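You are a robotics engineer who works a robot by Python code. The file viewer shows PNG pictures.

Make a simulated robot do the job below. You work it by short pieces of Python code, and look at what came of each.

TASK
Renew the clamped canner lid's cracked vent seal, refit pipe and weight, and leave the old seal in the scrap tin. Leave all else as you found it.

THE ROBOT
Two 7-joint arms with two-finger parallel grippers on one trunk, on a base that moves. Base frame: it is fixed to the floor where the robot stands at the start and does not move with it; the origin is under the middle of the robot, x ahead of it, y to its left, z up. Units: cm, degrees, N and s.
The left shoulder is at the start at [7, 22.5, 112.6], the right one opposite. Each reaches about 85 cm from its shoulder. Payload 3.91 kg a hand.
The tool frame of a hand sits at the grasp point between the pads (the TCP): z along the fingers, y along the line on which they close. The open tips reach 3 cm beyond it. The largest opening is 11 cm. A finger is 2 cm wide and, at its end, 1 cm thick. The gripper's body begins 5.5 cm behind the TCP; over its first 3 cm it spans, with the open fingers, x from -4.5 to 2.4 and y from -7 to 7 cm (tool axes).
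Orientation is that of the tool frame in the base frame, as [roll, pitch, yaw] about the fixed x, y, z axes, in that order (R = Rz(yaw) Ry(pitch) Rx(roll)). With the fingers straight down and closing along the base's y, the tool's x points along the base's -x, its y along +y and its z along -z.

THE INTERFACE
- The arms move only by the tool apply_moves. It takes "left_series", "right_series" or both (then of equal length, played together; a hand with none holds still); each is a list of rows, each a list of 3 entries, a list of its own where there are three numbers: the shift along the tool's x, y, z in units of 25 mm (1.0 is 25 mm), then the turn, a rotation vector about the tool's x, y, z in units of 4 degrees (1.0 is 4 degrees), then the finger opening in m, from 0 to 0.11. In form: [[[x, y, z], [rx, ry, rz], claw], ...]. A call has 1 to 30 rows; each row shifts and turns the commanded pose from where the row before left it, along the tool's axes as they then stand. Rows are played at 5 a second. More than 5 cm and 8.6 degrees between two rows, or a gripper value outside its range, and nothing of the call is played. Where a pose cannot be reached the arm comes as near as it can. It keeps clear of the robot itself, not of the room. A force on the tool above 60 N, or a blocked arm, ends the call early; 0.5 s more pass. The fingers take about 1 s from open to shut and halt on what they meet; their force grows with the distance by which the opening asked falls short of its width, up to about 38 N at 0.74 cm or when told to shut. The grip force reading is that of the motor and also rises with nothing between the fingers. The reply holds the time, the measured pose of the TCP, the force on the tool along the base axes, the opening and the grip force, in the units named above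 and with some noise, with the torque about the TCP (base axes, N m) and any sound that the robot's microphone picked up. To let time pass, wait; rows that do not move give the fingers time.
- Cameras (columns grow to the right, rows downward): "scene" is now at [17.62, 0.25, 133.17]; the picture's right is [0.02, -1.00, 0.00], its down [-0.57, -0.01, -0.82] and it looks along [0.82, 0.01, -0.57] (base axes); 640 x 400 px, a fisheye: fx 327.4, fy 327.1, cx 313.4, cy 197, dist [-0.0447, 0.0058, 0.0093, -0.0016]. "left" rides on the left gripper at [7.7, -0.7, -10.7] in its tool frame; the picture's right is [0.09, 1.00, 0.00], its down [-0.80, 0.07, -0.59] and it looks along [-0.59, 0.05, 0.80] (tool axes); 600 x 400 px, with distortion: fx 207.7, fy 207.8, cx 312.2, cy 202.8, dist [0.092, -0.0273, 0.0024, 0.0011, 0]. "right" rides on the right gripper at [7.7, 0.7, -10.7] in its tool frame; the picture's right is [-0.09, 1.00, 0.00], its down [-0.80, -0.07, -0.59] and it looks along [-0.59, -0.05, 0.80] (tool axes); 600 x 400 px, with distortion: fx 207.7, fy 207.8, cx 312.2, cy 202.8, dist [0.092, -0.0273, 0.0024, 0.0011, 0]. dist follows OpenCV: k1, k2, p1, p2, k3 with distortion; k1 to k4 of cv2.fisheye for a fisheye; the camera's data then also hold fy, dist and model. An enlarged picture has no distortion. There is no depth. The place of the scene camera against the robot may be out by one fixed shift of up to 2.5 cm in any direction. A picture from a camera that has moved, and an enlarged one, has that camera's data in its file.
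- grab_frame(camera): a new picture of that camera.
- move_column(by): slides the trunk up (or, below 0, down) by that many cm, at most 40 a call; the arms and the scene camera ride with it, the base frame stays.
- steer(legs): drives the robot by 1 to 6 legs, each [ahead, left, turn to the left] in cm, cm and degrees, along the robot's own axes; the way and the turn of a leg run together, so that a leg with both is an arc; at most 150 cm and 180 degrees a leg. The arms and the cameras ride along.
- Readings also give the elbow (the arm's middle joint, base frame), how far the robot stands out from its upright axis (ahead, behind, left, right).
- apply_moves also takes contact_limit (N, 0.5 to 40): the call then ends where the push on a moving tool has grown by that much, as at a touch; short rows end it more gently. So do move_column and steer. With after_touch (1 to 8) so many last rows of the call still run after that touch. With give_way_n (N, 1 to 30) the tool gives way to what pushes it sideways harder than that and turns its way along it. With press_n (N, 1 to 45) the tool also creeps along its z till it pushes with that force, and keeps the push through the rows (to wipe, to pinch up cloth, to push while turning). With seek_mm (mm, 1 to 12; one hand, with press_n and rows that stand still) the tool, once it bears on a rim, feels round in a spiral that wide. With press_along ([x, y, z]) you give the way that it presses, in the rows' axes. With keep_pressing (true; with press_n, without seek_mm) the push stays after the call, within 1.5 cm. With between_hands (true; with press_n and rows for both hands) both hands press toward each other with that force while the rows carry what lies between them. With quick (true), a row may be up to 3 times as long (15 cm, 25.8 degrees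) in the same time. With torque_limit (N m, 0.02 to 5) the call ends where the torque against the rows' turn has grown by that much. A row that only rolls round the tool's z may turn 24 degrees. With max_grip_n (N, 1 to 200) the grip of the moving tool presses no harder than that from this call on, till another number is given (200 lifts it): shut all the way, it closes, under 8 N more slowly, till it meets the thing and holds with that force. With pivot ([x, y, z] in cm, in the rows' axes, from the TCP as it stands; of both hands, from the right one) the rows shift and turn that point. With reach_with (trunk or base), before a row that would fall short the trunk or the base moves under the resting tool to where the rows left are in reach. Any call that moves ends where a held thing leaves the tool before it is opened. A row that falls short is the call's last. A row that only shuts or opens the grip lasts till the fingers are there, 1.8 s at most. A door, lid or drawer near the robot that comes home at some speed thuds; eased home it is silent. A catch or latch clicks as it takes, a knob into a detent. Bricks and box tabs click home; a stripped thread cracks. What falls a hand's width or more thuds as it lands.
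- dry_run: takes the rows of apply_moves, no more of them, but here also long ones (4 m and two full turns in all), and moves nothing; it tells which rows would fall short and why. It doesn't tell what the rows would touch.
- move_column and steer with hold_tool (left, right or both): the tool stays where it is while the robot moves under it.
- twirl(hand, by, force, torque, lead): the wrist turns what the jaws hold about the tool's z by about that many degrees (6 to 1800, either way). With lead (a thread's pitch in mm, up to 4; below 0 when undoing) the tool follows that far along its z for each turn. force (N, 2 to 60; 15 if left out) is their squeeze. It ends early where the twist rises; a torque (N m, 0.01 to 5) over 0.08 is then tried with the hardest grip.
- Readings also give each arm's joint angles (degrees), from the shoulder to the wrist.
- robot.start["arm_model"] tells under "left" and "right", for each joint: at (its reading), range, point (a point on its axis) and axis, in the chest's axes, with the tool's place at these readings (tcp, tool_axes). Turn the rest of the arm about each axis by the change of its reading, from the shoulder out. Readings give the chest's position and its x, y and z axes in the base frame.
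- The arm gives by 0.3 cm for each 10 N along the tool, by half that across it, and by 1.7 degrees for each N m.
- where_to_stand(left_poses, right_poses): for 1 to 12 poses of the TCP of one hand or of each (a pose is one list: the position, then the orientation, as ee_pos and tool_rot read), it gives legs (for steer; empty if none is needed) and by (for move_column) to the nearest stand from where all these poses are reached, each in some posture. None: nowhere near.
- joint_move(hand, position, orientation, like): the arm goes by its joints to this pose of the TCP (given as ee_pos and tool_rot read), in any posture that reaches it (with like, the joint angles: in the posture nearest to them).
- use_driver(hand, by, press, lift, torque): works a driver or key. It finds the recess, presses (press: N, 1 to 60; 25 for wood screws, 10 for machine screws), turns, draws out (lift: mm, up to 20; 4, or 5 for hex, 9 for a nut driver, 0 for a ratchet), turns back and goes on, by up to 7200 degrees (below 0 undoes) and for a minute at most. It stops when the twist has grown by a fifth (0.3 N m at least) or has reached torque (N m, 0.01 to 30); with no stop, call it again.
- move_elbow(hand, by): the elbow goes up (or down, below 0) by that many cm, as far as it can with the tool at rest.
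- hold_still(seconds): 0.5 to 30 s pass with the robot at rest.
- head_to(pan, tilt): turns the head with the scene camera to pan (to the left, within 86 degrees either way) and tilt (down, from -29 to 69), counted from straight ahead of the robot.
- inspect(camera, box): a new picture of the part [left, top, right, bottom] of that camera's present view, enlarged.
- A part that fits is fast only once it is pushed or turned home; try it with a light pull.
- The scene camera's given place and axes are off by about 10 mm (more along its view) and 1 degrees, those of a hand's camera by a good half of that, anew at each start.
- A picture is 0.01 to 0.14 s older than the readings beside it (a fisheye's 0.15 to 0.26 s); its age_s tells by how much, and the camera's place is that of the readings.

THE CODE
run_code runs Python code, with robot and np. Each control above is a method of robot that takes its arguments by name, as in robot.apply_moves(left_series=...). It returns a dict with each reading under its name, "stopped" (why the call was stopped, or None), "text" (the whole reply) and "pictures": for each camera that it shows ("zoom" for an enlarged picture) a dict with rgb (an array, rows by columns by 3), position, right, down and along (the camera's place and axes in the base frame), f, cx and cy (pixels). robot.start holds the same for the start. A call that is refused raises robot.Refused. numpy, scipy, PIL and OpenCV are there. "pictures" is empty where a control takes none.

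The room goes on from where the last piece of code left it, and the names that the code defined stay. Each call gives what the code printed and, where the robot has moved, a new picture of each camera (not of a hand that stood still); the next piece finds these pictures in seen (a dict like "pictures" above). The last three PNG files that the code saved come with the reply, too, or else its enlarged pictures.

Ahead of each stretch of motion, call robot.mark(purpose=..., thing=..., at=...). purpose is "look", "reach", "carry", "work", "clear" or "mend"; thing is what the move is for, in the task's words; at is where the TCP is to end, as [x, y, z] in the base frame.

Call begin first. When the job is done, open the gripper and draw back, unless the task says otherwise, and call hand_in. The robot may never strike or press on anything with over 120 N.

Request:
begin()

```text
The code runs in /workdir/runs/start0.
time: 0.0
left_ee_pos: [45.98, 23.81, 113.21]
left_tool_rot: [-180.0, 0.0, 179.9]
left_ft_force: [0.3, 0.3, 0.1]
left_moment: [-0.03, -0.05, 0.03]
left_width: 10.99
left_grasp_force: 0.1
left_joint angles: [158.5, 29.5, -139.1, 95.9, -83.8, 53.8, 133.3]
left_elbow: [18.09, 36.0, 136.82]
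right_ee_pos: [50.03, -19.76, 114.23]
right_tool_rot: [180.0, -0.1, 180.0]
right_ft_force: [0.5, -0.1, -0.2]
right_moment: [0.03, -0.01, 0.01]
right_width: 11.01
right_grasp_force: 0.1
right_joint angles: [151.9, 19.5, -137.5, 83.8, -83.8, 57.4, 131.9]
right_elbow: [21.54, -31.26, 137.17]
trunk travel left (down, up): [-62.1, 31.9]
robot x, y, heading: [-0.06, -0.22, -0.2]
stands out: [55.3, 26.5, 44.1, 39.1]
chest position: [0.47, -0.11, 112.68]
chest axes: [[1.0, 0.0, -0.0038], [0.0, 1.0, -0.0003], [0.0038, 0.0003, 1.0]]
head pan, tilt: [1.0, 34.8]
at 0 s; pictures: scene, right, left
```

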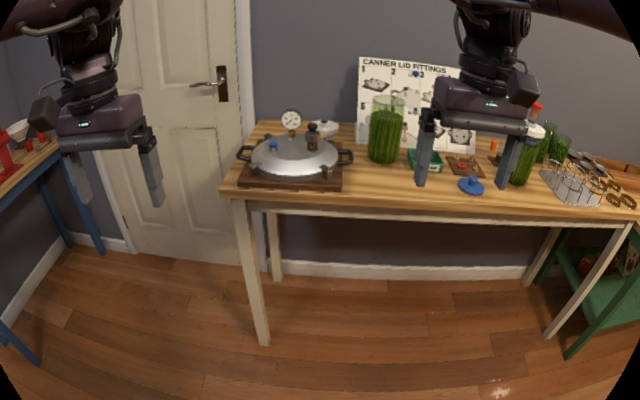

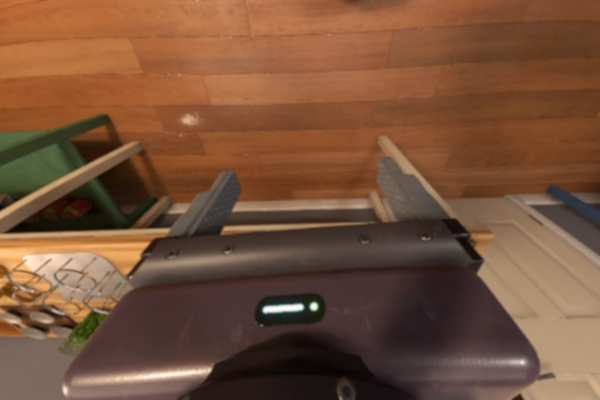

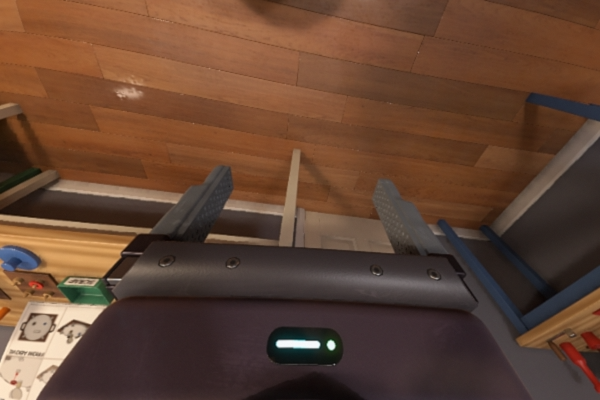

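```python
from PIL import Image
import cv2
def save(p,name):
    Image.fromarray(p['rgb']).save(name)
def zoom(cam,box,name):
    r=robot.inspect(camera=cam,box=box)
    p=r['pictures']['zoom']; save(p,name); return p
z1=zoom('scene',[230,95,370,200],'z1.png')
z2=zoom('scene',[350,50,490,160],'z2.png')
z3=zoom('scene',[400,125,520,205],'z3.png')
print({k:v for k,v in z1.items() if k!='rgb'}, z1['rgb'].shape)
print(robot.start.keys()); print(robot.start['arm_model'])
```

```text
{'position': array([ 17.62,   0.25, 133.17]), 'right': array([ 1.810e-02, -9.998e-01,  2.000e-04]), 'down': array([-0.5744, -0.0105, -0.8185]), 'along': array([ 0.8184,  0.0147, -0.5745]), 'f': 1411.3, 'cx': 383.2, 'cy': 547.8, 'age_s': 0.201} (640, 640, 3)
dict_keys(['stopped', 'text', 'time', 'left_ee_pos', 'left_tool_rot', 'left_ft_force', 'left_moment', 'left_width', 'left_grasp_force', 'left_joint angles', 'left_elbow', 'right_ee_pos', 'right_tool_rot', 'right_ft_force', 'right_moment', 'right_width', 'right_grasp_force', 'right_joint angles', 'right_elbow', 'trunk travel left (down, up)', 'robot x, y, heading', 'stands out', 'chest position', 'chest axes', 'head pan, tilt', 'pictures', 'arm_model'])
{'left': {'at': [158.49, 29.46, -139.08, 95.94, -83.82, 53.78, 133.27], 'range': [[-66.0, 170.0], [-23.0, 147.0], [-147.0, 147.0], [2.0, 144.0], [-84.0, 84.0], [-115.0, 115.0], [-172.0, 172.0]], 'point': [[6.57, 15.47, 0.05], [6.57, 22.47, 0.05], [9.42, 26.9, 7.35], [17.7, 36.08, 24.44], [40.84, 19.32, 24.39], [45.01, 23.73, 19.99], [45.05, 23.73, 14.49]], 'axis': [[0.0, -1.0, -0.0003], [-0.9317, -0.0001, 0.3632], [-0.3162, -0.4916, -0.8114], [0.4754, 0.658, -0.584], [-0.3995, -0.4299, -0.8097], [-0.7281, 0.6855, -0.0047], [-0.0068, -0.0003, 1.0]], 'slides': [False, False, False, False, False, False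, False], 'tcp': [45.14, 23.73, 0.99], 'tool_axes': [[-1.0, 0.0001, -0.0068], [0.0001, 1.0, 0.0003], [0.0068, 0.0003, -1.0]]}, 'right': {'at': [151.94, 19.53, -137.53, 83.79, -83.76, 57.36, 131.94], 'range': [[-66.0, 170.0], [-23.0, 147.0], [-147.0, 147.0], [2.0, 144.0], [-84.0, 84.0], [-115.0, 115.0], [-172.0, 172.0]], 'point': [[6.57, -15.53, 0.04], [6.57, -22.53, 0.04], [10.53, -25.54, 7.54], [21.29, -31.29, 24.75], [44.82, -15.1, 24.91], [49.07, -19.79, 20.89], [49.1, -19.79, 15.39]], 'axis': [[0.0, -1.0, -0.0003], [0.8843, 0.0001, -0.467], [0.4401, -0.3345, 0.8333], [-0.4819, 0.6951, 0.5335], [0.3555, -0.4014, 0.8441], [0.7438, 0.6684, 0.0046], [0.0059, 0.0003, -1.0]], 'slides': [False, False, False, False, False, False, False], 'tcp': [49.18, -19.79, 1.89], 'tool_axes': [[-1.0, -0.0001, -0.0059], [-0.0001, 1.0, 0.0003], [0.0059, 0.0003, -1.0]]}}
at 0 s; pictures: z1.png, z2.png, z3.png
```

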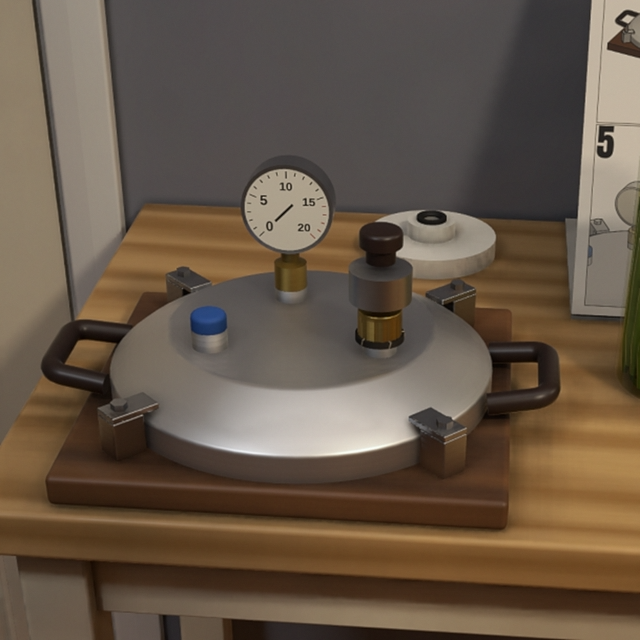

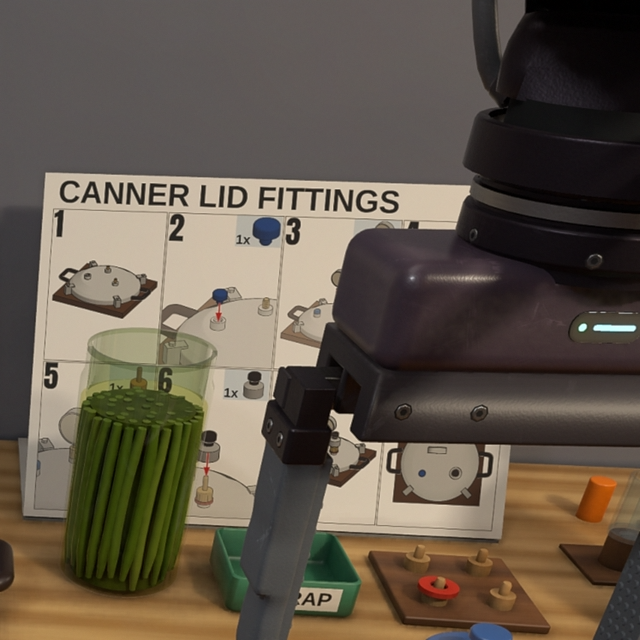

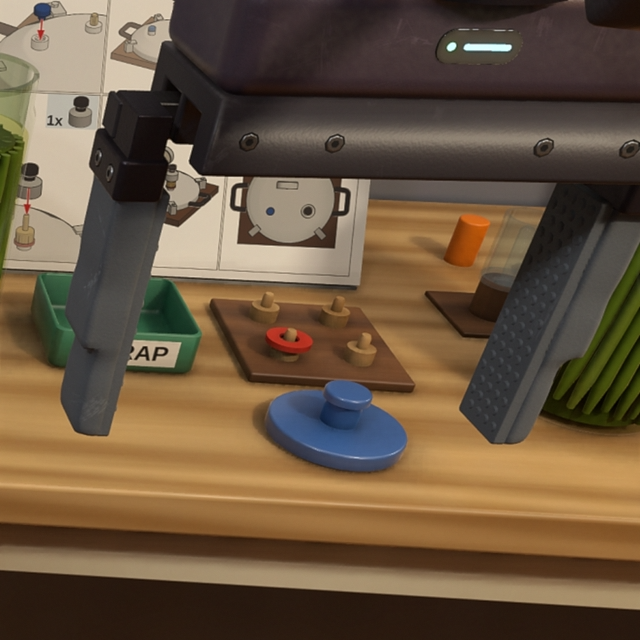

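```python
z1=zoom('scene',[295,115,345,165],'z1.png')
z2=zoom('scene',[440,145,490,195],'z2.png')
z3=zoom('left',[0,240,130,400],'z3.png')
```

```text
at 0 s; pictures: z1.png, z2.png, z3.png
```

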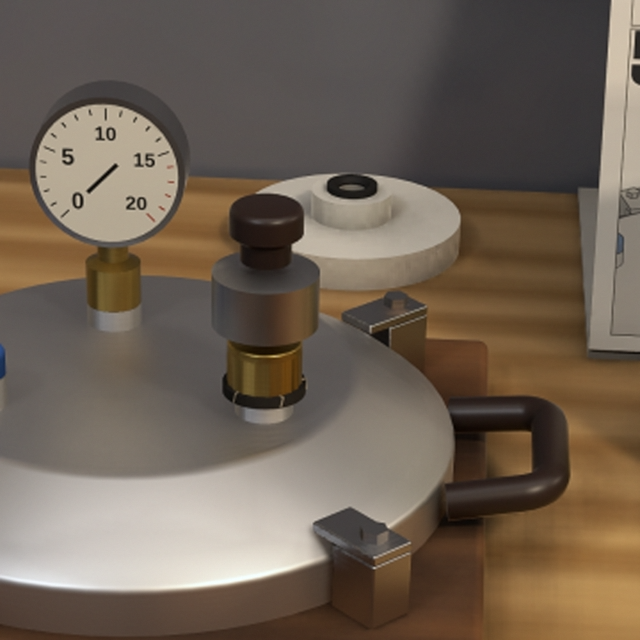

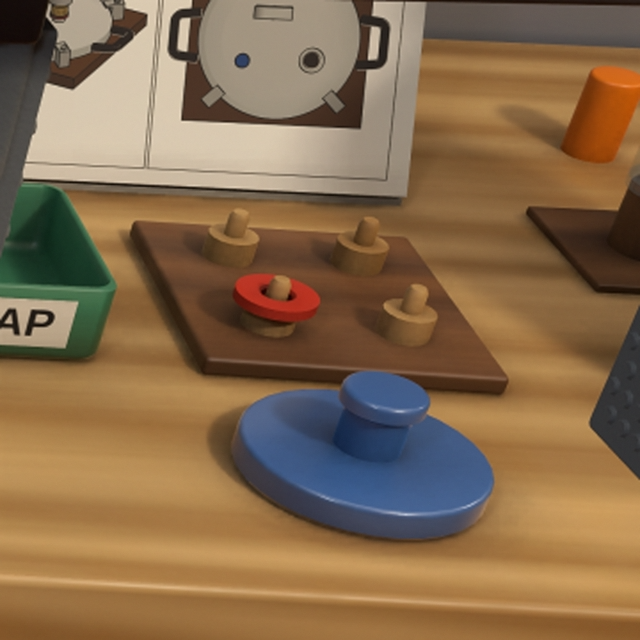

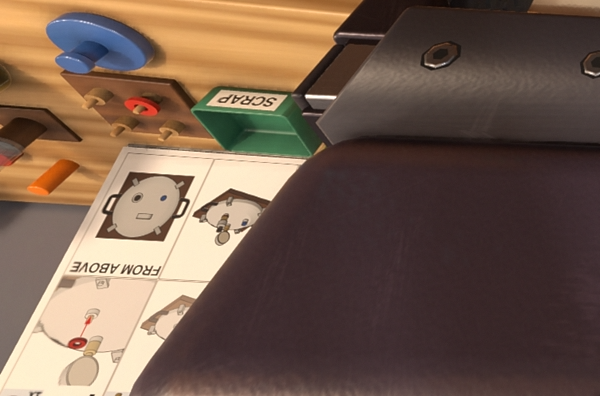

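```python
def ray(p,u,v):
    d=np.array(p['along'])+np.array(p['right'])*(u-p['cx'])/p['f']+np.array(p['down'])*(v-p['cy'])/p.get('fy',p['f'])
    return np.array(p['position'],float), d/np.linalg.norm(d)
def tri(*rays):
    A=np.zeros((3,3));b=np.zeros(3)
    for o,d in rays:
        M=np.eye(3)-np.outer(d,d);A+=M;b+=M@o
    x=np.linalg.solve(A,b)
    return x,[round(float(np.linalg.norm(np.cross(x-o,d))),2) for o,d in rays]
def onz(p,u,v,z):
    o,d=ray(p,u,v);return o+d*(z-o[2])/d[2]
def proj(p,X):
    d=np.array(X)-np.array(p['position']);a=d@p['along']
    return np.array([p['cx']+p['f']*(d@p['right'])/a,p['cy']+p.get('fy',p['f'])*(d@p['down'])/a])
np.set_printoptions(precision=2,suppress=True)
print('red',tri(ray(z2,277,293),ray(z3,141,106)))
print('blueknob',tri(ray(z2,384,393),ray(z3,77,63)))
print('board corner near right',tri(ray(z2,507,380),ray(z3,61,73)))
print('board corner near left',tri(ray(z2,205,361),ray(z3,175,80)))
print('board corner far right',tri(ray(z2,407,238),ray(z3,104,128)))
print('card bottom right',tri(ray(z2,407,196),ray(z3,126,146)))
S0a,S0b,L0=z1,z2,z3
print({k:v for k,v in robot.start['pictures']['scene'].items() if k!='rgb'})
print({k:v for k,v in robot.start['pictures']['left'].items() if k!='rgb'})
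z4=zoom('left',[0,310,70,400],'z1.png')
Image.fromarray(z4['rgb'][::-1,::-1]).save('z1.png')
z5=zoom('scene',[200,80,640,400],'z2.png')
```

```text
red (array([ 93.1 , -40.46,  91.53]), [0.12, 0.12])
blueknob (array([ 85.23, -40.73,  92.19]), [0.1, 0.1])
board corner near right (array([ 90.16, -47.78,  89.94]), [0.02, 0.02])
board corner near left (array([ 91.1 , -37.64,  89.75]), [0.23, 0.23])
board corner far right (array([ 97.73, -47.08,  91.44]), [0.04, 0.04])
card bottom right (array([104.27, -50.35,  89.91]), [0.04, 0.04])
{'position': array([ 17.62,   0.25, 133.17]), 'right': array([ 0.02, -1.  ,  0.  ]), 'down': array([-0.57, -0.01, -0.82]), 'along': array([ 0.82,  0.01, -0.57]), 'f': 327.4, 'cx': 313.4, 'cy': 197.0, 'fy': 327.1, 'dist': array([-0.04,  0.01,  0.01, -0.  ]), 'model': 'fisheye', 'age_s': 0.201}
{'position': array([ 38.55,  23.07, 123.9 ]), 'right': array([-0.09,  1.  , -0.  ]), 'down': array([0.8 , 0.07, 0.59]), 'along': array([ 0.59,  0.05, -0.81]), 'f': 207.7, 'cx': 312.2, 'cy': 202.8, 'fy': 207.8, 'dist': array([ 0.09, -0.03,  0.  ,  0.  ,  0.  ]), 'model': 'radial', 'age_s': 0.05}
at 0 s; pictures: z1.png, z2.png
```

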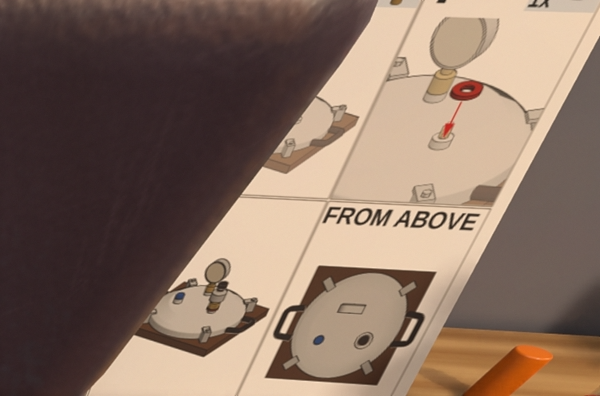

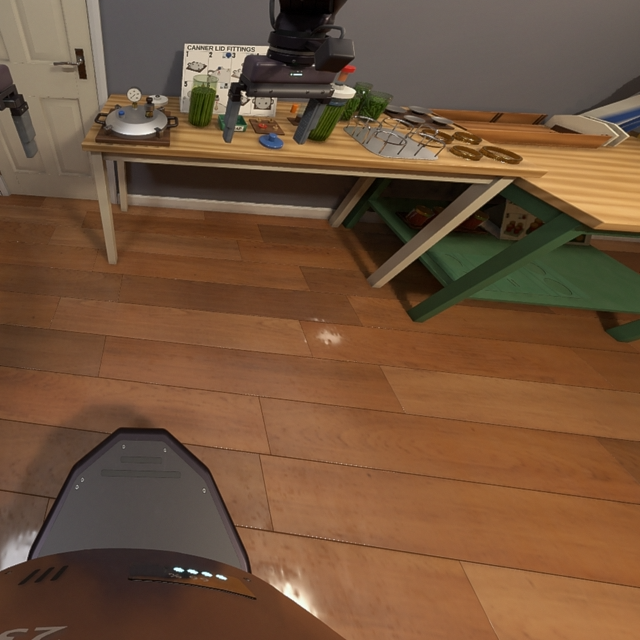

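```python
za=zoom('scene',[230,95,370,200],'z1.png')
zb=zoom('scene',[350,50,490,160],'z2.png')
for n,(u,v) in dict(bl=(48,502),br=(505,527),edgeL=(20,520),edgeR=(620,560),farL=(143,204)).items(): print(n,onz(za,u,v,89))
print('far right top',onz(za,511,310,91))
for z in (94,95,96,97): print(z,'vent',onz(za,382,353,z),'gauge',onz(za,291,299,z),'plug',onz(za,210,346,z))
print('jar',onz(zb,118,570,89),'tin',onz(zb,222,612,89),onz(zb,352,617,89))
x=onz(zb,118,570,89)[0]
o,d=ray(zb,152,345);print('jar top',o+d*(x-o[0])/d[0])
for dz in (0,):
    r=robot.where_to_stand(left_poses=[[88,2,100,180,0,180],[88,2,100,180,0,120],[88,2,100,180,0,240],[88,2,112,180,0,180]],right_poses=[[88,2,99,180,0,180],[88,2,112,180,0,180],[93,-40,94,180,0,180],[93,-30,96,180,0,180]])
    print(r['text'])
```

```text
bl [84.74 20.6  89.  ]
br [82.68 -5.36 89.  ]
edgeL [82.88 21.78 89.  ]
edgeR [ 79.63 -11.38  89.  ]
farL [130.09  22.32  89.  ]
far right top [106.18  -6.9   91.  ]
94 vent [93.81  1.69 94.  ] gauge [101.24   7.7   94.  ] plug [94.53 12.14 94.  ]
95 vent [91.86  1.66 95.  ] gauge [99.11  7.51 95.  ] plug [92.57 11.84 95.  ]
96 vent [89.92  1.62 96.  ] gauge [96.97  7.32 96.  ] plug [90.61 11.54 96.  ]
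97 vent [87.97  1.58 97.  ] gauge [94.84  7.13 97.  ] plug [88.64 11.23 97.  ]
jar [100.   -18.23  89.  ] tin [ 93.46 -25.04  89.  ] [ 92.9  -34.64  89.  ]
jar top [100.   -18.41 107.11]
legs: [[37.5, 0.0, 0.0]]
by: 0.0
at 0 s; pictures: scene, z1.png, z2.png
```

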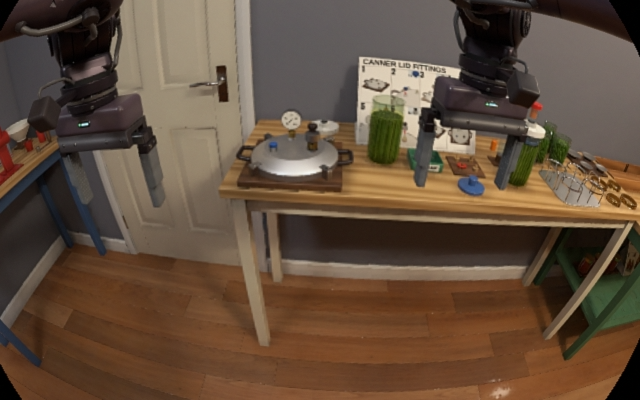

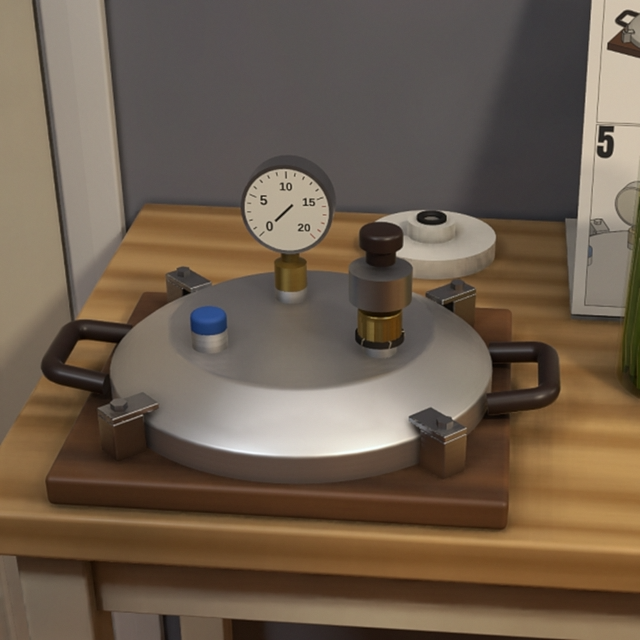

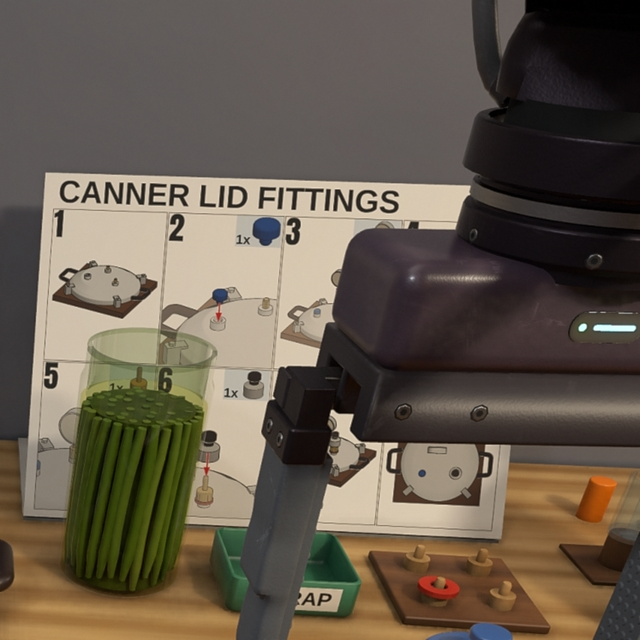

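```python
from scipy.spatial.transform import Rotation as Ro
from scipy.optimize import least_squares, minimize
AM=robot.start['arm_model']
def Rm(rpy): return Ro.from_euler('xyz',rpy,degrees=True).as_matrix()
def fk(h,q,allp=False):
    m=AM[h];R=np.eye(3);t=np.zeros(3);pts=[]
    for i in range(7):
        a=np.array(m['axis'][i]);a=a/np.linalg.norm(a);p=np.array(m['point'][i])
        pts.append(R@p+t)
        Ri=Ro.from_rotvec(a*np.radians(q[i]-m['at'][i])).as_matrix()
        t=t+R@(p-Ri@p);R=R@Ri
    P=R@np.array(m['tcp'])+t;T=R@np.array(m['tool_axes']).T
    return (P,T,pts) if allp else (P,T)
def ik(h,P,T,q0=None):
    rg=np.array(AM[h]['range']);q0=np.array(AM[h]['at'] if q0 is None else q0)
    mid=rg.mean(1);hw=(rg[:,1]-rg[:,0])/2
    def f(q):
        p,t=fk(h,q);return np.r_[(p-P)*3,Ro.from_matrix(t@T.T).as_rotvec()*150,((q-mid)/hw)**6]
    s=least_squares(f,np.clip(q0,rg[:,0]+.1,rg[:,1]-.1),bounds=(rg[:,0],rg[:,1]))
    return s.x,np.linalg.norm(s.fun[:6]),np.min(np.minimum(s.x-rg[:,0],rg[:,1]-s.x))
for bx,by,dz in [(42,-10,0),(42,-10,15),(45,-12,25),(48,-12,20),(48,-12,30)]:
    c=np.array([bx+.5,by,112.7+dz]);print(bx,by,dz)
    for h,P,yaw in [('left',[91,2,100],180),('left',[91,2,100],135),('left',[85,22,112],160),('right',[91,2,99],180),('right',[91,2,99],225),('right',[91,2,112],225),('right',[93,-40,94],200)]:
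        q,e,mg=ik(h,np.array(P)-c,Rm([180,0,yaw]));print('  ',h,P,yaw,q.round(0),round(e,2),round(mg))
```

```text
42 -10 0
   left [91, 2, 100] 180 [ 133.   24. -123.   98.  -71.   37.  159.] 0.01 13
   left [91, 2, 100] 135 [ 135.   23. -126.   98.  -68.   38.  115.] 0.0 16
   left [85, 22, 112] 160 [ 164.   40. -147.  103.  -84.   48.  108.] 5.76 0
   right [91, 2, 99] 180 [ 123.  -17. -115.   61.  -75.   44.  167.] 0.03 5
   right [91, 2, 99] 225 [ 126.  -17. -120.   64.  -67.   49.  127.] 0.04 6
   right [91, 2, 112] 225 [ 147.  -22. -135.   61.  -45.   78.  139.] 0.07 1
   right [93, -40, 94] 200 [ 129.   45. -133.   95.  -75.   25.  113.] 0.01 9
42 -10 15
   left [91, 2, 100] 180 [ 108.   27. -117.   97.  -70.   13.  158.] 0.01 14
   left [91, 2, 100] 135 [ 111.   26. -121.   97.  -67.   16.  115.] 0.0 17
   left [85, 22, 112] 160 [ 146.   57. -140.  112.  -80.   25.  115.] 0.03 4
   right [91, 2, 99] 180 [  98.  -15. -110.   58.  -75.   19.  165.] 0.02 7
   right [91, 2, 99] 225 [ 102.  -16. -116.   61.  -69.   25.  124.] 0.03 7
   right [91, 2, 112] 225 [ 123.  -17. -119.   65.  -67.   45.  127.] 0.03 6
   right [93, -40, 94] 200 [ 100.   49. -119.   89.  -69.    7.  110.] 0.0 15
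45 -12 25
   left [91, 2, 100] 180 [  90.   33. -111.   97.  -69.   -3.  154.] 0.01 15
   left [91, 2, 100] 135 [  93.   32. -116.   98.  -65.   -0.  110.] 0.0 19
   left [85, 22, 112] 160 [ 128.   70. -133.  117.  -79.    8.  113.] 0.02 5
   right [91, 2, 99] 180 [  80.  -18. -103.   50.  -76.   -1.  159.] 0.04 5
   right [91, 2, 99] 225 [  84.  -19. -110.   52.  -72.    7.  118.] 0.05 4
   right [91, 2, 112] 225 [ 108.  -17. -114.   66.  -69.   27.  130.] 0.03 6
   right [93, -40, 94] 200 [  79.   48. -108.   87.  -64.   -5.  108.] 0.0 20
48 -12 20
   left [91, 2, 100] 180 [  99.   36. -114.  109.  -70.    1.  161.] 0.02 11
   left [91, 2, 100] 135 [ 103.   34. -119.  109.  -66.    4.  118.] 0.0 18
   left [85, 22, 112] 160 [ 149.   72. -145.  124.  -84.   14.  115.] 0.08 0
   right [91, 2, 99] 180 [  89.  -15. -104.   65.  -77.    5.  171.] 0.03 1
   right [91, 2, 99] 225 [  94.  -16. -112.   68.  -70.   13.  131.] 0.03 7
   right [91, 2, 112] 225 [ 117.  -15. -112.   76.  -68.   33.  138.] 0.02 8
   right [93, -40, 94] 200 [  90.   55. -114.  100.  -67.   -4.  115.] 0.0 17
48 -12 30
   left [91, 2, 100] 180 [  79.   35. -107.   98.  -68.  -12.  152.] 0.01 16
   left [91, 2, 100] 135 [  83.   34. -113.   98.  -64.   -9.  109.] 0.0 20
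   left [85, 22, 112] 160 [ 113.   77. -125.  120.  -77.   -2.  112.] 0.02 7
   right [91, 2, 99] 180 [ 69. -17. -97.  50. -76. -15. 156.] 0.03 6
   right [91, 2, 99] 225 [  74.  -18. -106.   52.  -72.   -5.  116.] 0.04 5
   right [91, 2, 112] 225 [ 100.  -16. -112.   71.  -70.   17.  133.] 0.02 7
   right [93, -40, 94] 200 [  67.   50. -101.   87.  -60.  -12.  105.] 0.0 24
at 0 s; pictures: none, as the robot has not moved
```

```python
for bx,by,dz in [(42,0,15),(42,-3,15),(40,-2,18)]:
    c=np.array([bx+.5,by,112.7+dz]);print(bx,by,dz)
    for h,P,yaw in [('left',[91,2,100],180),('left',[91,2,100],135),('left',[91,2,100],60),('left',[88,24,112],135),('right',[91,2,99],180),('right',[91,2,99],225),('right',[91,2,112],225),('right',[93,-40,94],200),('right',[86,-12,95],200)]:
        q,e,mg=ik(h,np.array(P)-c,Rm([180,0,yaw]));print('  ',h,P,yaw,q.round(0),round(e,2),round(mg))
```

```text
42 0 15
   left [91, 2, 100] 180 [ 104.   11. -112.   87.  -72.   15.  165.] 0.02 7
   left [91, 2, 100] 135 [ 109.    9. -119.   88.  -65.   20.  124.] 0.0 19
   left [91, 2, 100] 60 [ 109.    9. -119.   89.  -65.   20.   49.] 0.0 19
   left [88, 24, 112] 135 [ 137.   43. -132.  109.  -74.   29.  102.] 0.01 10
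   right [91, 2, 99] 180 [ 101.    4. -110.   80.  -73.   14.  166.] 0.02 6
   right [91, 2, 99] 225 [ 107.    2. -118.   82.  -65.   20.  125.] 0.0 19
   right [91, 2, 112] 225 [ 126.    2. -120.   85.  -65.   39.  127.] 0.0 19
   right [93, -40, 94] 200 [ 100.   57. -119.   81.  -70.    8.   94.] 0.01 14
   right [86, -12, 95] 200 [ 102.   31. -117.  106.  -67.    4.  144.] 0.0 17
42 -3 15
   left [91, 2, 100] 180 [ 105.   16. -113.   91.  -71.   14.  164.] 0.02 8
   left [91, 2, 100] 135 [ 110.   15. -119.   92.  -65.   18.  121.] 0.0 19
   left [91, 2, 100] 60 [ 110.   14. -120.   92.  -65.   19.   47.] 0.0 19
   left [88, 24, 112] 135 [ 139.   47. -135.  108.  -75.   28.   97.] 0.01 9
   right [91, 2, 99] 180 [ 100.   -1. -110.   75.  -73.   15.  166.] 0.02 6
   right [91, 2, 99] 225 [ 106.   -3. -117.   77.  -66.   22.  126.] 0.0 18
   right [91, 2, 112] 225 [ 126.   -3. -119.   80.  -65.   41.  128.] 0.0 19
   right [93, -40, 94] 200 [ 100.   55. -119.   84.  -70.    8.   99.] 0.0 14
   right [86, -12, 95] 200 [ 101.   25. -116.  104.  -67.    5.  147.] 0.01 17
40 -2 18
   left [91, 2, 100] 180 [ 100.   13. -113.   82.  -71.   12.  160.] 0.01 12
   left [91, 2, 100] 135 [ 104.   11. -119.   84.  -65.   16.  118.] 0.0 19
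   left [91, 2, 100] 60 [ 104.   11. -119.   84.  -65.   17.   43.] 0.0 19
   left [88, 24, 112] 135 [ 131.   45. -131.  104.  -73.   24.   97.] 0.01 11
   right [91, 2, 99] 180 [  96.   -1. -111.   69.  -72.   13.  161.] 0.01 11
   right [91, 2, 99] 225 [ 100.   -3. -118.   71.  -66.   19.  120.] 0.0 18
   right [91, 2, 112] 225 [ 120.   -3. -120.   76.  -66.   37.  124.] 0.01 18
   right [93, -40, 94] 200 [  93.   51. -116.   75.  -68.    8.   95.] 0.0 16
   right [86, -12, 95] 200 [  96.   26. -115.   97.  -67.    2.  141.] 0.0 17
at 0 s; pictures: none, as the robot has not moved
```

```python
robot.mark(purpose="reach",thing="canner lid",at=[92,-22,129])
r=robot.move_column(by=15);print(r['stopped'])
Hup_a=zoom('scene',[280,150,350,220],'z1.png')
r=robot.steer(legs=[[42,-2,0]]);print(r['text'])
```

```text
None
time: 5.9
left_ee_pos: [88.3, 21.59, 128.46]
left_tool_rot: [-180.0, 0.0, 179.7]
left_ft_force: [-0.6, 0.0, -1.0]
left_moment: [-0.02, 0.04, 0.02]
left_width: 10.99
left_grasp_force: 0.1
left_joint angles: [158.7, 29.5, -139.1, 96.1, -83.8, 53.9, 133.3]
left_elbow: [60.72, 34.27, 152.04]
right_ee_pos: [92.22, -22.01, 129.23]
right_tool_rot: [180.0, 0.0, 179.7]
right_ft_force: [-0.2, -0.1, 1.5]
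right_moment: [-0.01, 0.0, -0.01]
right_width: 11.01
right_grasp_force: 0.1
right_joint angles: [152.1, 19.6, -137.6, 84.0, -83.7, 57.4, 132.0]
right_elbow: [64.0, -33.28, 152.41]
trunk travel left (down, up): [-77.1, 16.9]
robot x, y, heading: [42.15, -1.7, -0.6]
stands out: [55.1, 26.5, 44.2, 39.1]
chest position: [42.73, -2.0, 127.65]
chest axes: [[1.0, -0.0046, -0.0023], [0.0046, 1.0, -0.0004], [0.0023, 0.0003, 1.0]]
head pan, tilt: [1.0, 34.8]
at 6 s; pictures: scene, right, left, z1.png
```

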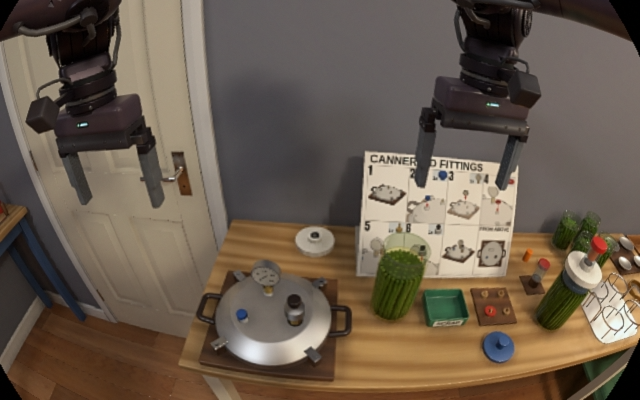

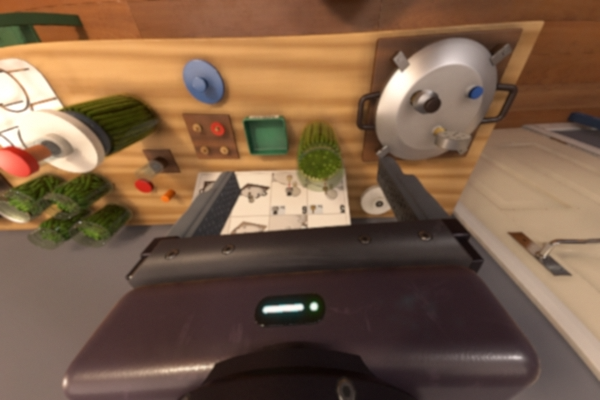

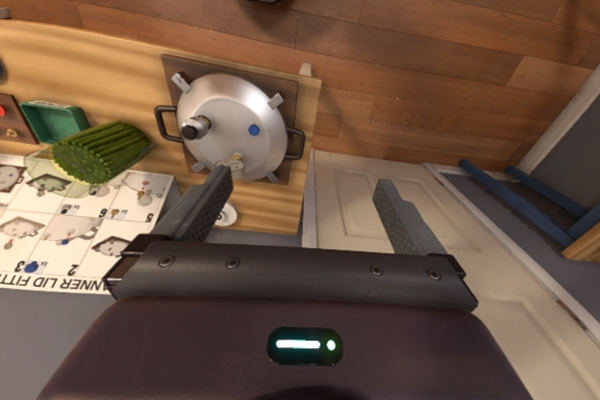

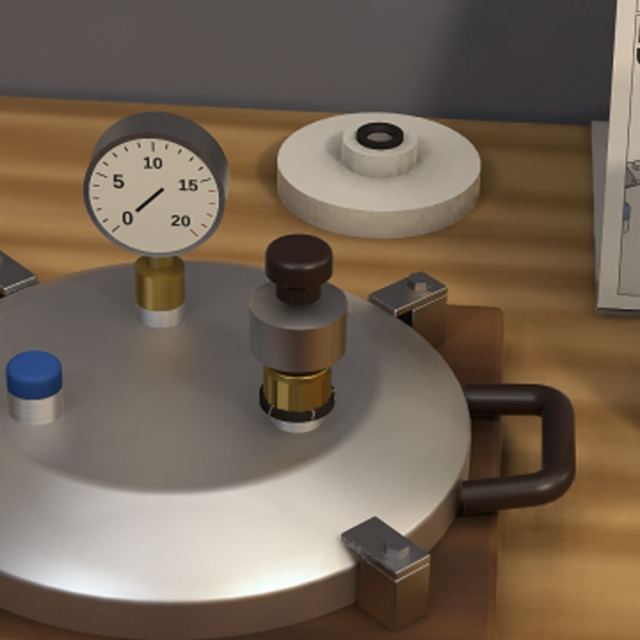

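```python
c1=zoom('scene',[355,145,520,285],'z1.png')
c2=zoom('left',[0,160,180,280],'z2.png');Image.fromarray(c2['rgb'][::-1,::-1]).save('z2.png')
c3=zoom('right',[240,160,350,233],'z3.png');Image.fromarray(c3['rgb'][::-1,::-1]).save('z3.png')
```

```text
at 6 s; pictures: z1.png, z2.png, z3.png
```

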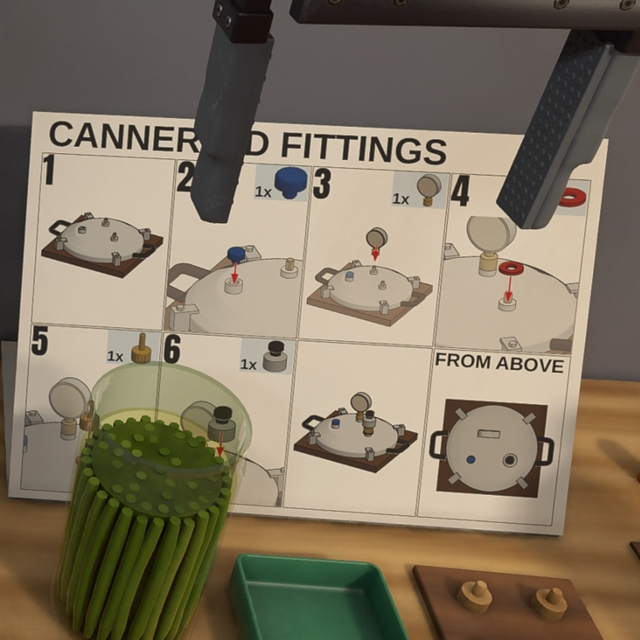

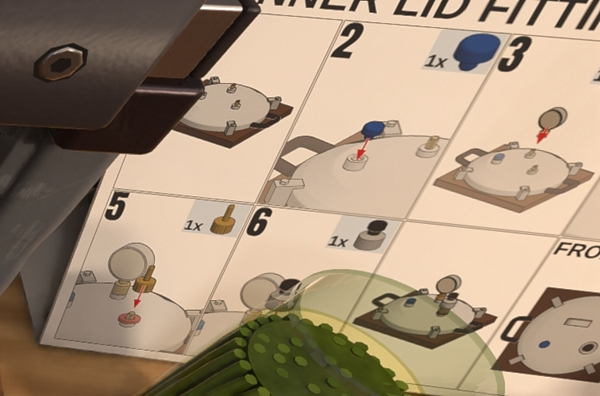

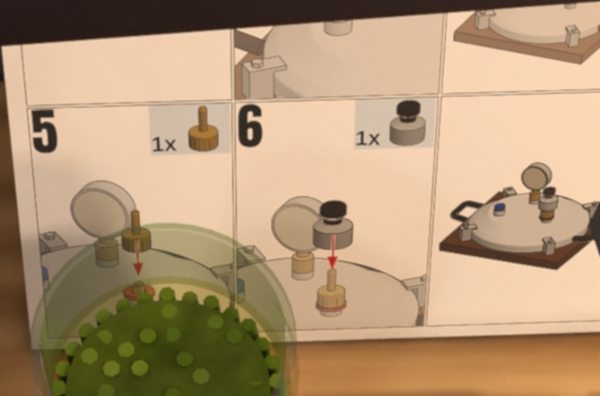

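```python
s1=zoom('scene',[265,280,325,340],'z1.png')
l1=zoom('left',[165,102,235,149],'z2.png')
r1=zoom('right',[390,77,460,124],'z3.png')
for p in (s1,l1,r1): print({k:v for k,v in p.items() if k!='rgb'})
```

```text
{'position': array([ 59.9 ,  -1.91, 148.2 ]), 'right': array([ 0.01, -1.  ,  0.  ]), 'down': array([-0.57, -0.01, -0.82]), 'along': array([ 0.82,  0.01, -0.57]), 'f': 2387.5, 'cx': 466.0, 'cy': -559.1, 'age_s': 0.21}
{'position': array([ 80.72,  20.67, 139.08]), 'right': array([-0.08,  1.  , -0.  ]), 'down': array([0.8 , 0.07, 0.59]), 'along': array([ 0.59,  0.05, -0.8 ]), 'f': 1774.9, 'cx': 1227.8, 'cy': 840.4, 'age_s': 0.025}
{'position': array([ 84.42, -21.24, 140.  ]), 'right': array([ 0.09,  1.  , -0.  ]), 'down': array([ 0.8 , -0.07,  0.59]), 'along': array([ 0.59, -0.06, -0.8 ]), 'f': 1787.7, 'cx': -631.1, 'cy': 1046.9, 'age_s': 0.026}
at 6 s; pictures: z1.png, z2.png, z3.png
```

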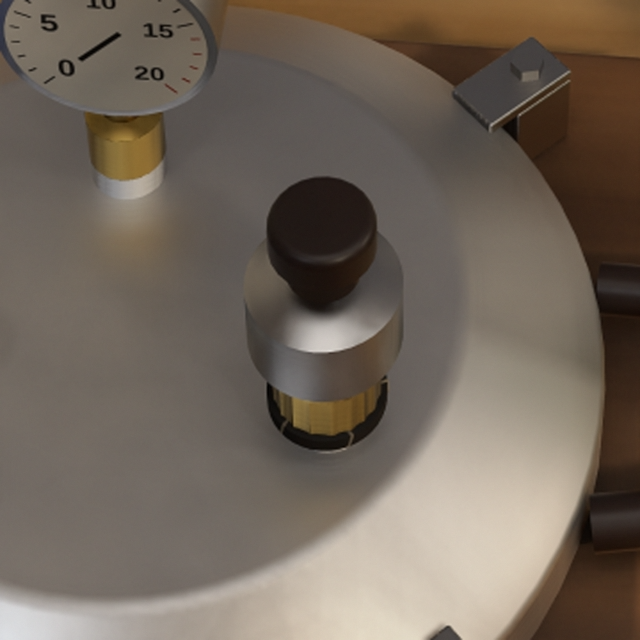

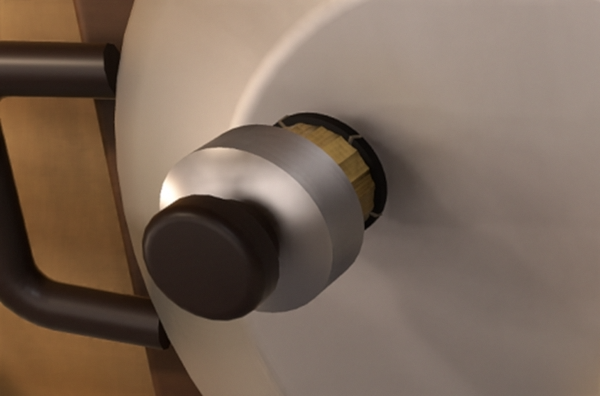

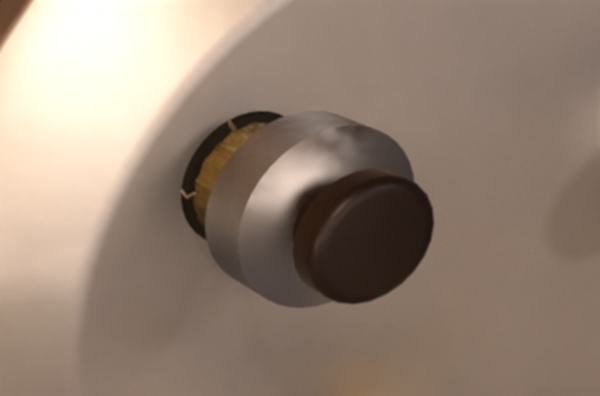

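```python
print(tri(ray(s1,322,222),ray(l1,197,263),ray(r1,372,238)))
print(tri(ray(l1,197,263),ray(r1,372,238)))
print(tri(ray(s1,322,222),ray(S0a,267,207),ray(Hup_a,299,251)))
s2=zoom('scene',[195,245,355,385],'z1.png')
l2=zoom('left',[140,50,320,190],'z2.png')
r2=zoom('right',[350,25,525,170],'z3.png')
```

```text
(array([ 95.25,   0.08, 100.44]), [1.91, 0.73, 1.46])
(array([95.32, -1.09, 99.79]), [0.37, 0.37])
(array([ 95.1 ,   1.88, 101.22]), [0.04, 0.14, 0.13])
at 6 s; pictures: z1.png, z2.png, z3.png
```

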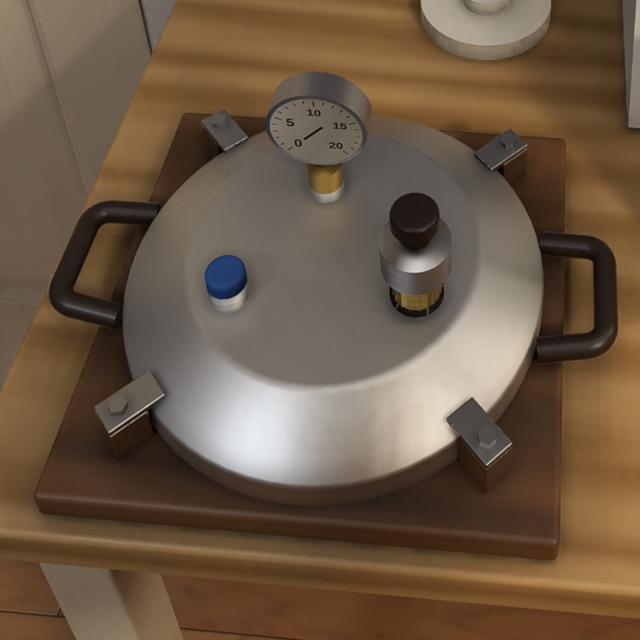

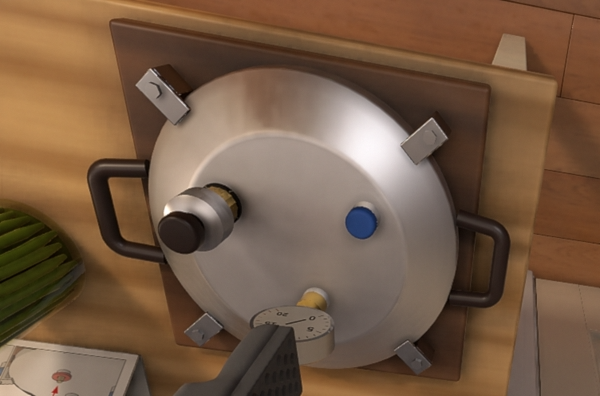

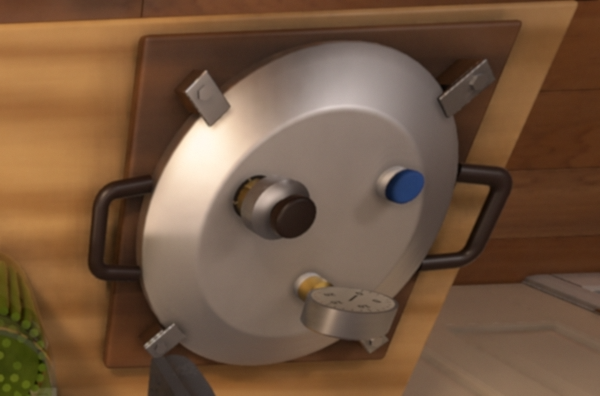

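```python
ST=r
def pose(h,st=None):
    st=st or ST
    return np.array(st[h+'_ee_pos'],float),Rm(st[h+'_tool_rot'])
def draw(p,pts,name,col=(0,255,0),lines=None):
    im=p['rgb'].copy()
    for X in pts:
        u=proj(p,X);cv2.circle(im,(int(round(u[0]*16)),int(round(u[1]*16))),32,col,-1,cv2.LINE_AA,4)
    for L in (lines or []):
        U=np.array([proj(p,X) for X in L]);cv2.polylines(im,[np.round(U*16).astype(np.int32)],False,col,1,cv2.LINE_AA,4)
    if name: Image.fromarray(im).save(name)
    return im
def fingerlines(h,w,st=None):
    P,T=pose(h,st)
    return [[P+T@np.array(v) for v in [(1,s*w/2,-3),(1,s*w/2,3),(-1,s*w/2,3),(-1,s*w/2,-3)]] for s in (-1,1)]
fr1=zoom('right',[160,160,280,240],'t.png');fr2=zoom('right',[350,148,470,228],'t.png')
fl1=zoom('left',[145,160,265,240],'t.png');fl2=zoom('left',[350,172,470,252],'t.png')
Image.fromarray(np.hstack([draw(p,[],None,lines=fingerlines('right',11)) for p in (fr1,fr2)])).save('z1.png')
Image.fromarray(np.hstack([draw(p,[],None,lines=fingerlines('left',11)) for p in (fl1,fl2)])).save('z2.png')
sf=zoom('scene',[405,100,535,200],'z3.png')
```

```text
at 6 s; pictures: z1.png, z2.png, z3.png
```

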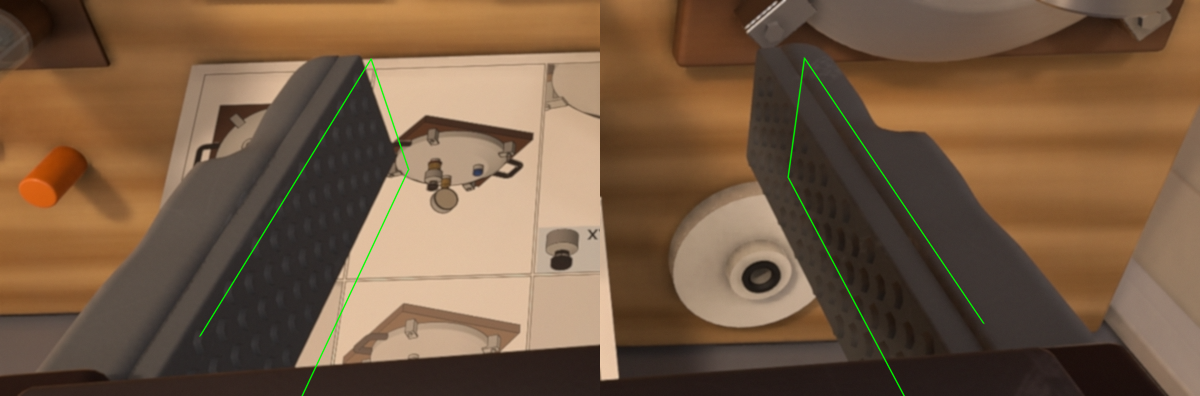

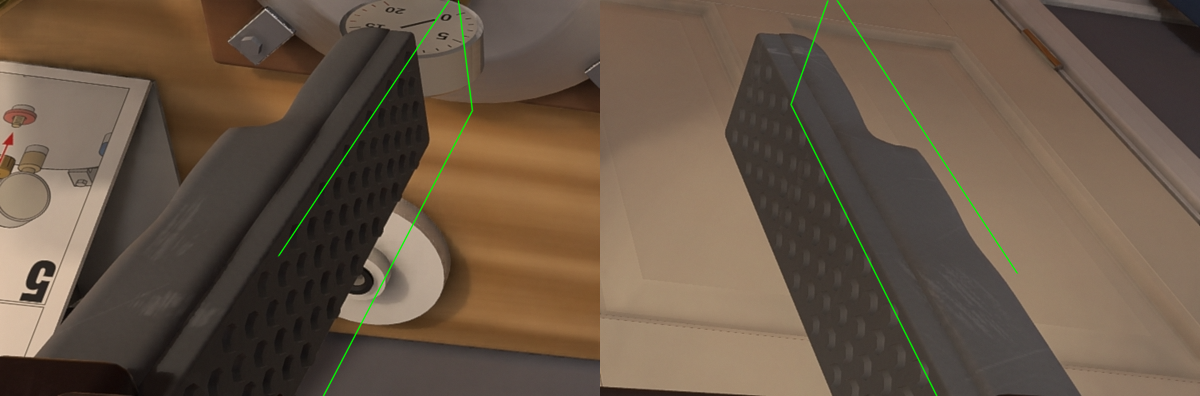

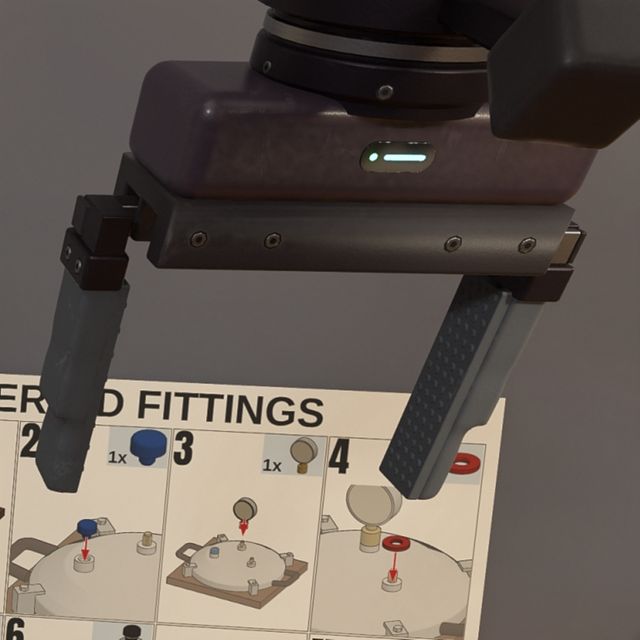

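```python
sr1=zoom('right',[150,218,250,285],'t.png');sr2=zoom('right',[345,205,445,272],'t.png')
sl1=zoom('left',[150,228,250,295],'t.png');sl2=zoom('left',[355,240,455,307],'t.png')
Image.fromarray(np.vstack([np.hstack([sr1['rgb'],sr2['rgb']]),np.hstack([sl1['rgb'],sl2['rgb']])])).save('z1.png')
sfl=zoom('scene',[45,110,175,215],'z2.png')
pb_s=zoom('scene',[465,280,522,332],'t.png');pb_r=zoom('right',[170,108,250,162],'t.png')
im=np.zeros((640,1240,3),np.uint8);im[:,:640]=pb_s['rgb'];im[:396,640:]=pb_r['rgb'];Image.fromarray(im).save('z3.png')
import os;os.remove('t.png')
print(sr1['rgb'].shape)
```

```text
(396, 600, 3)
at 6 s; pictures: z1.png, z2.png, z3.png
```

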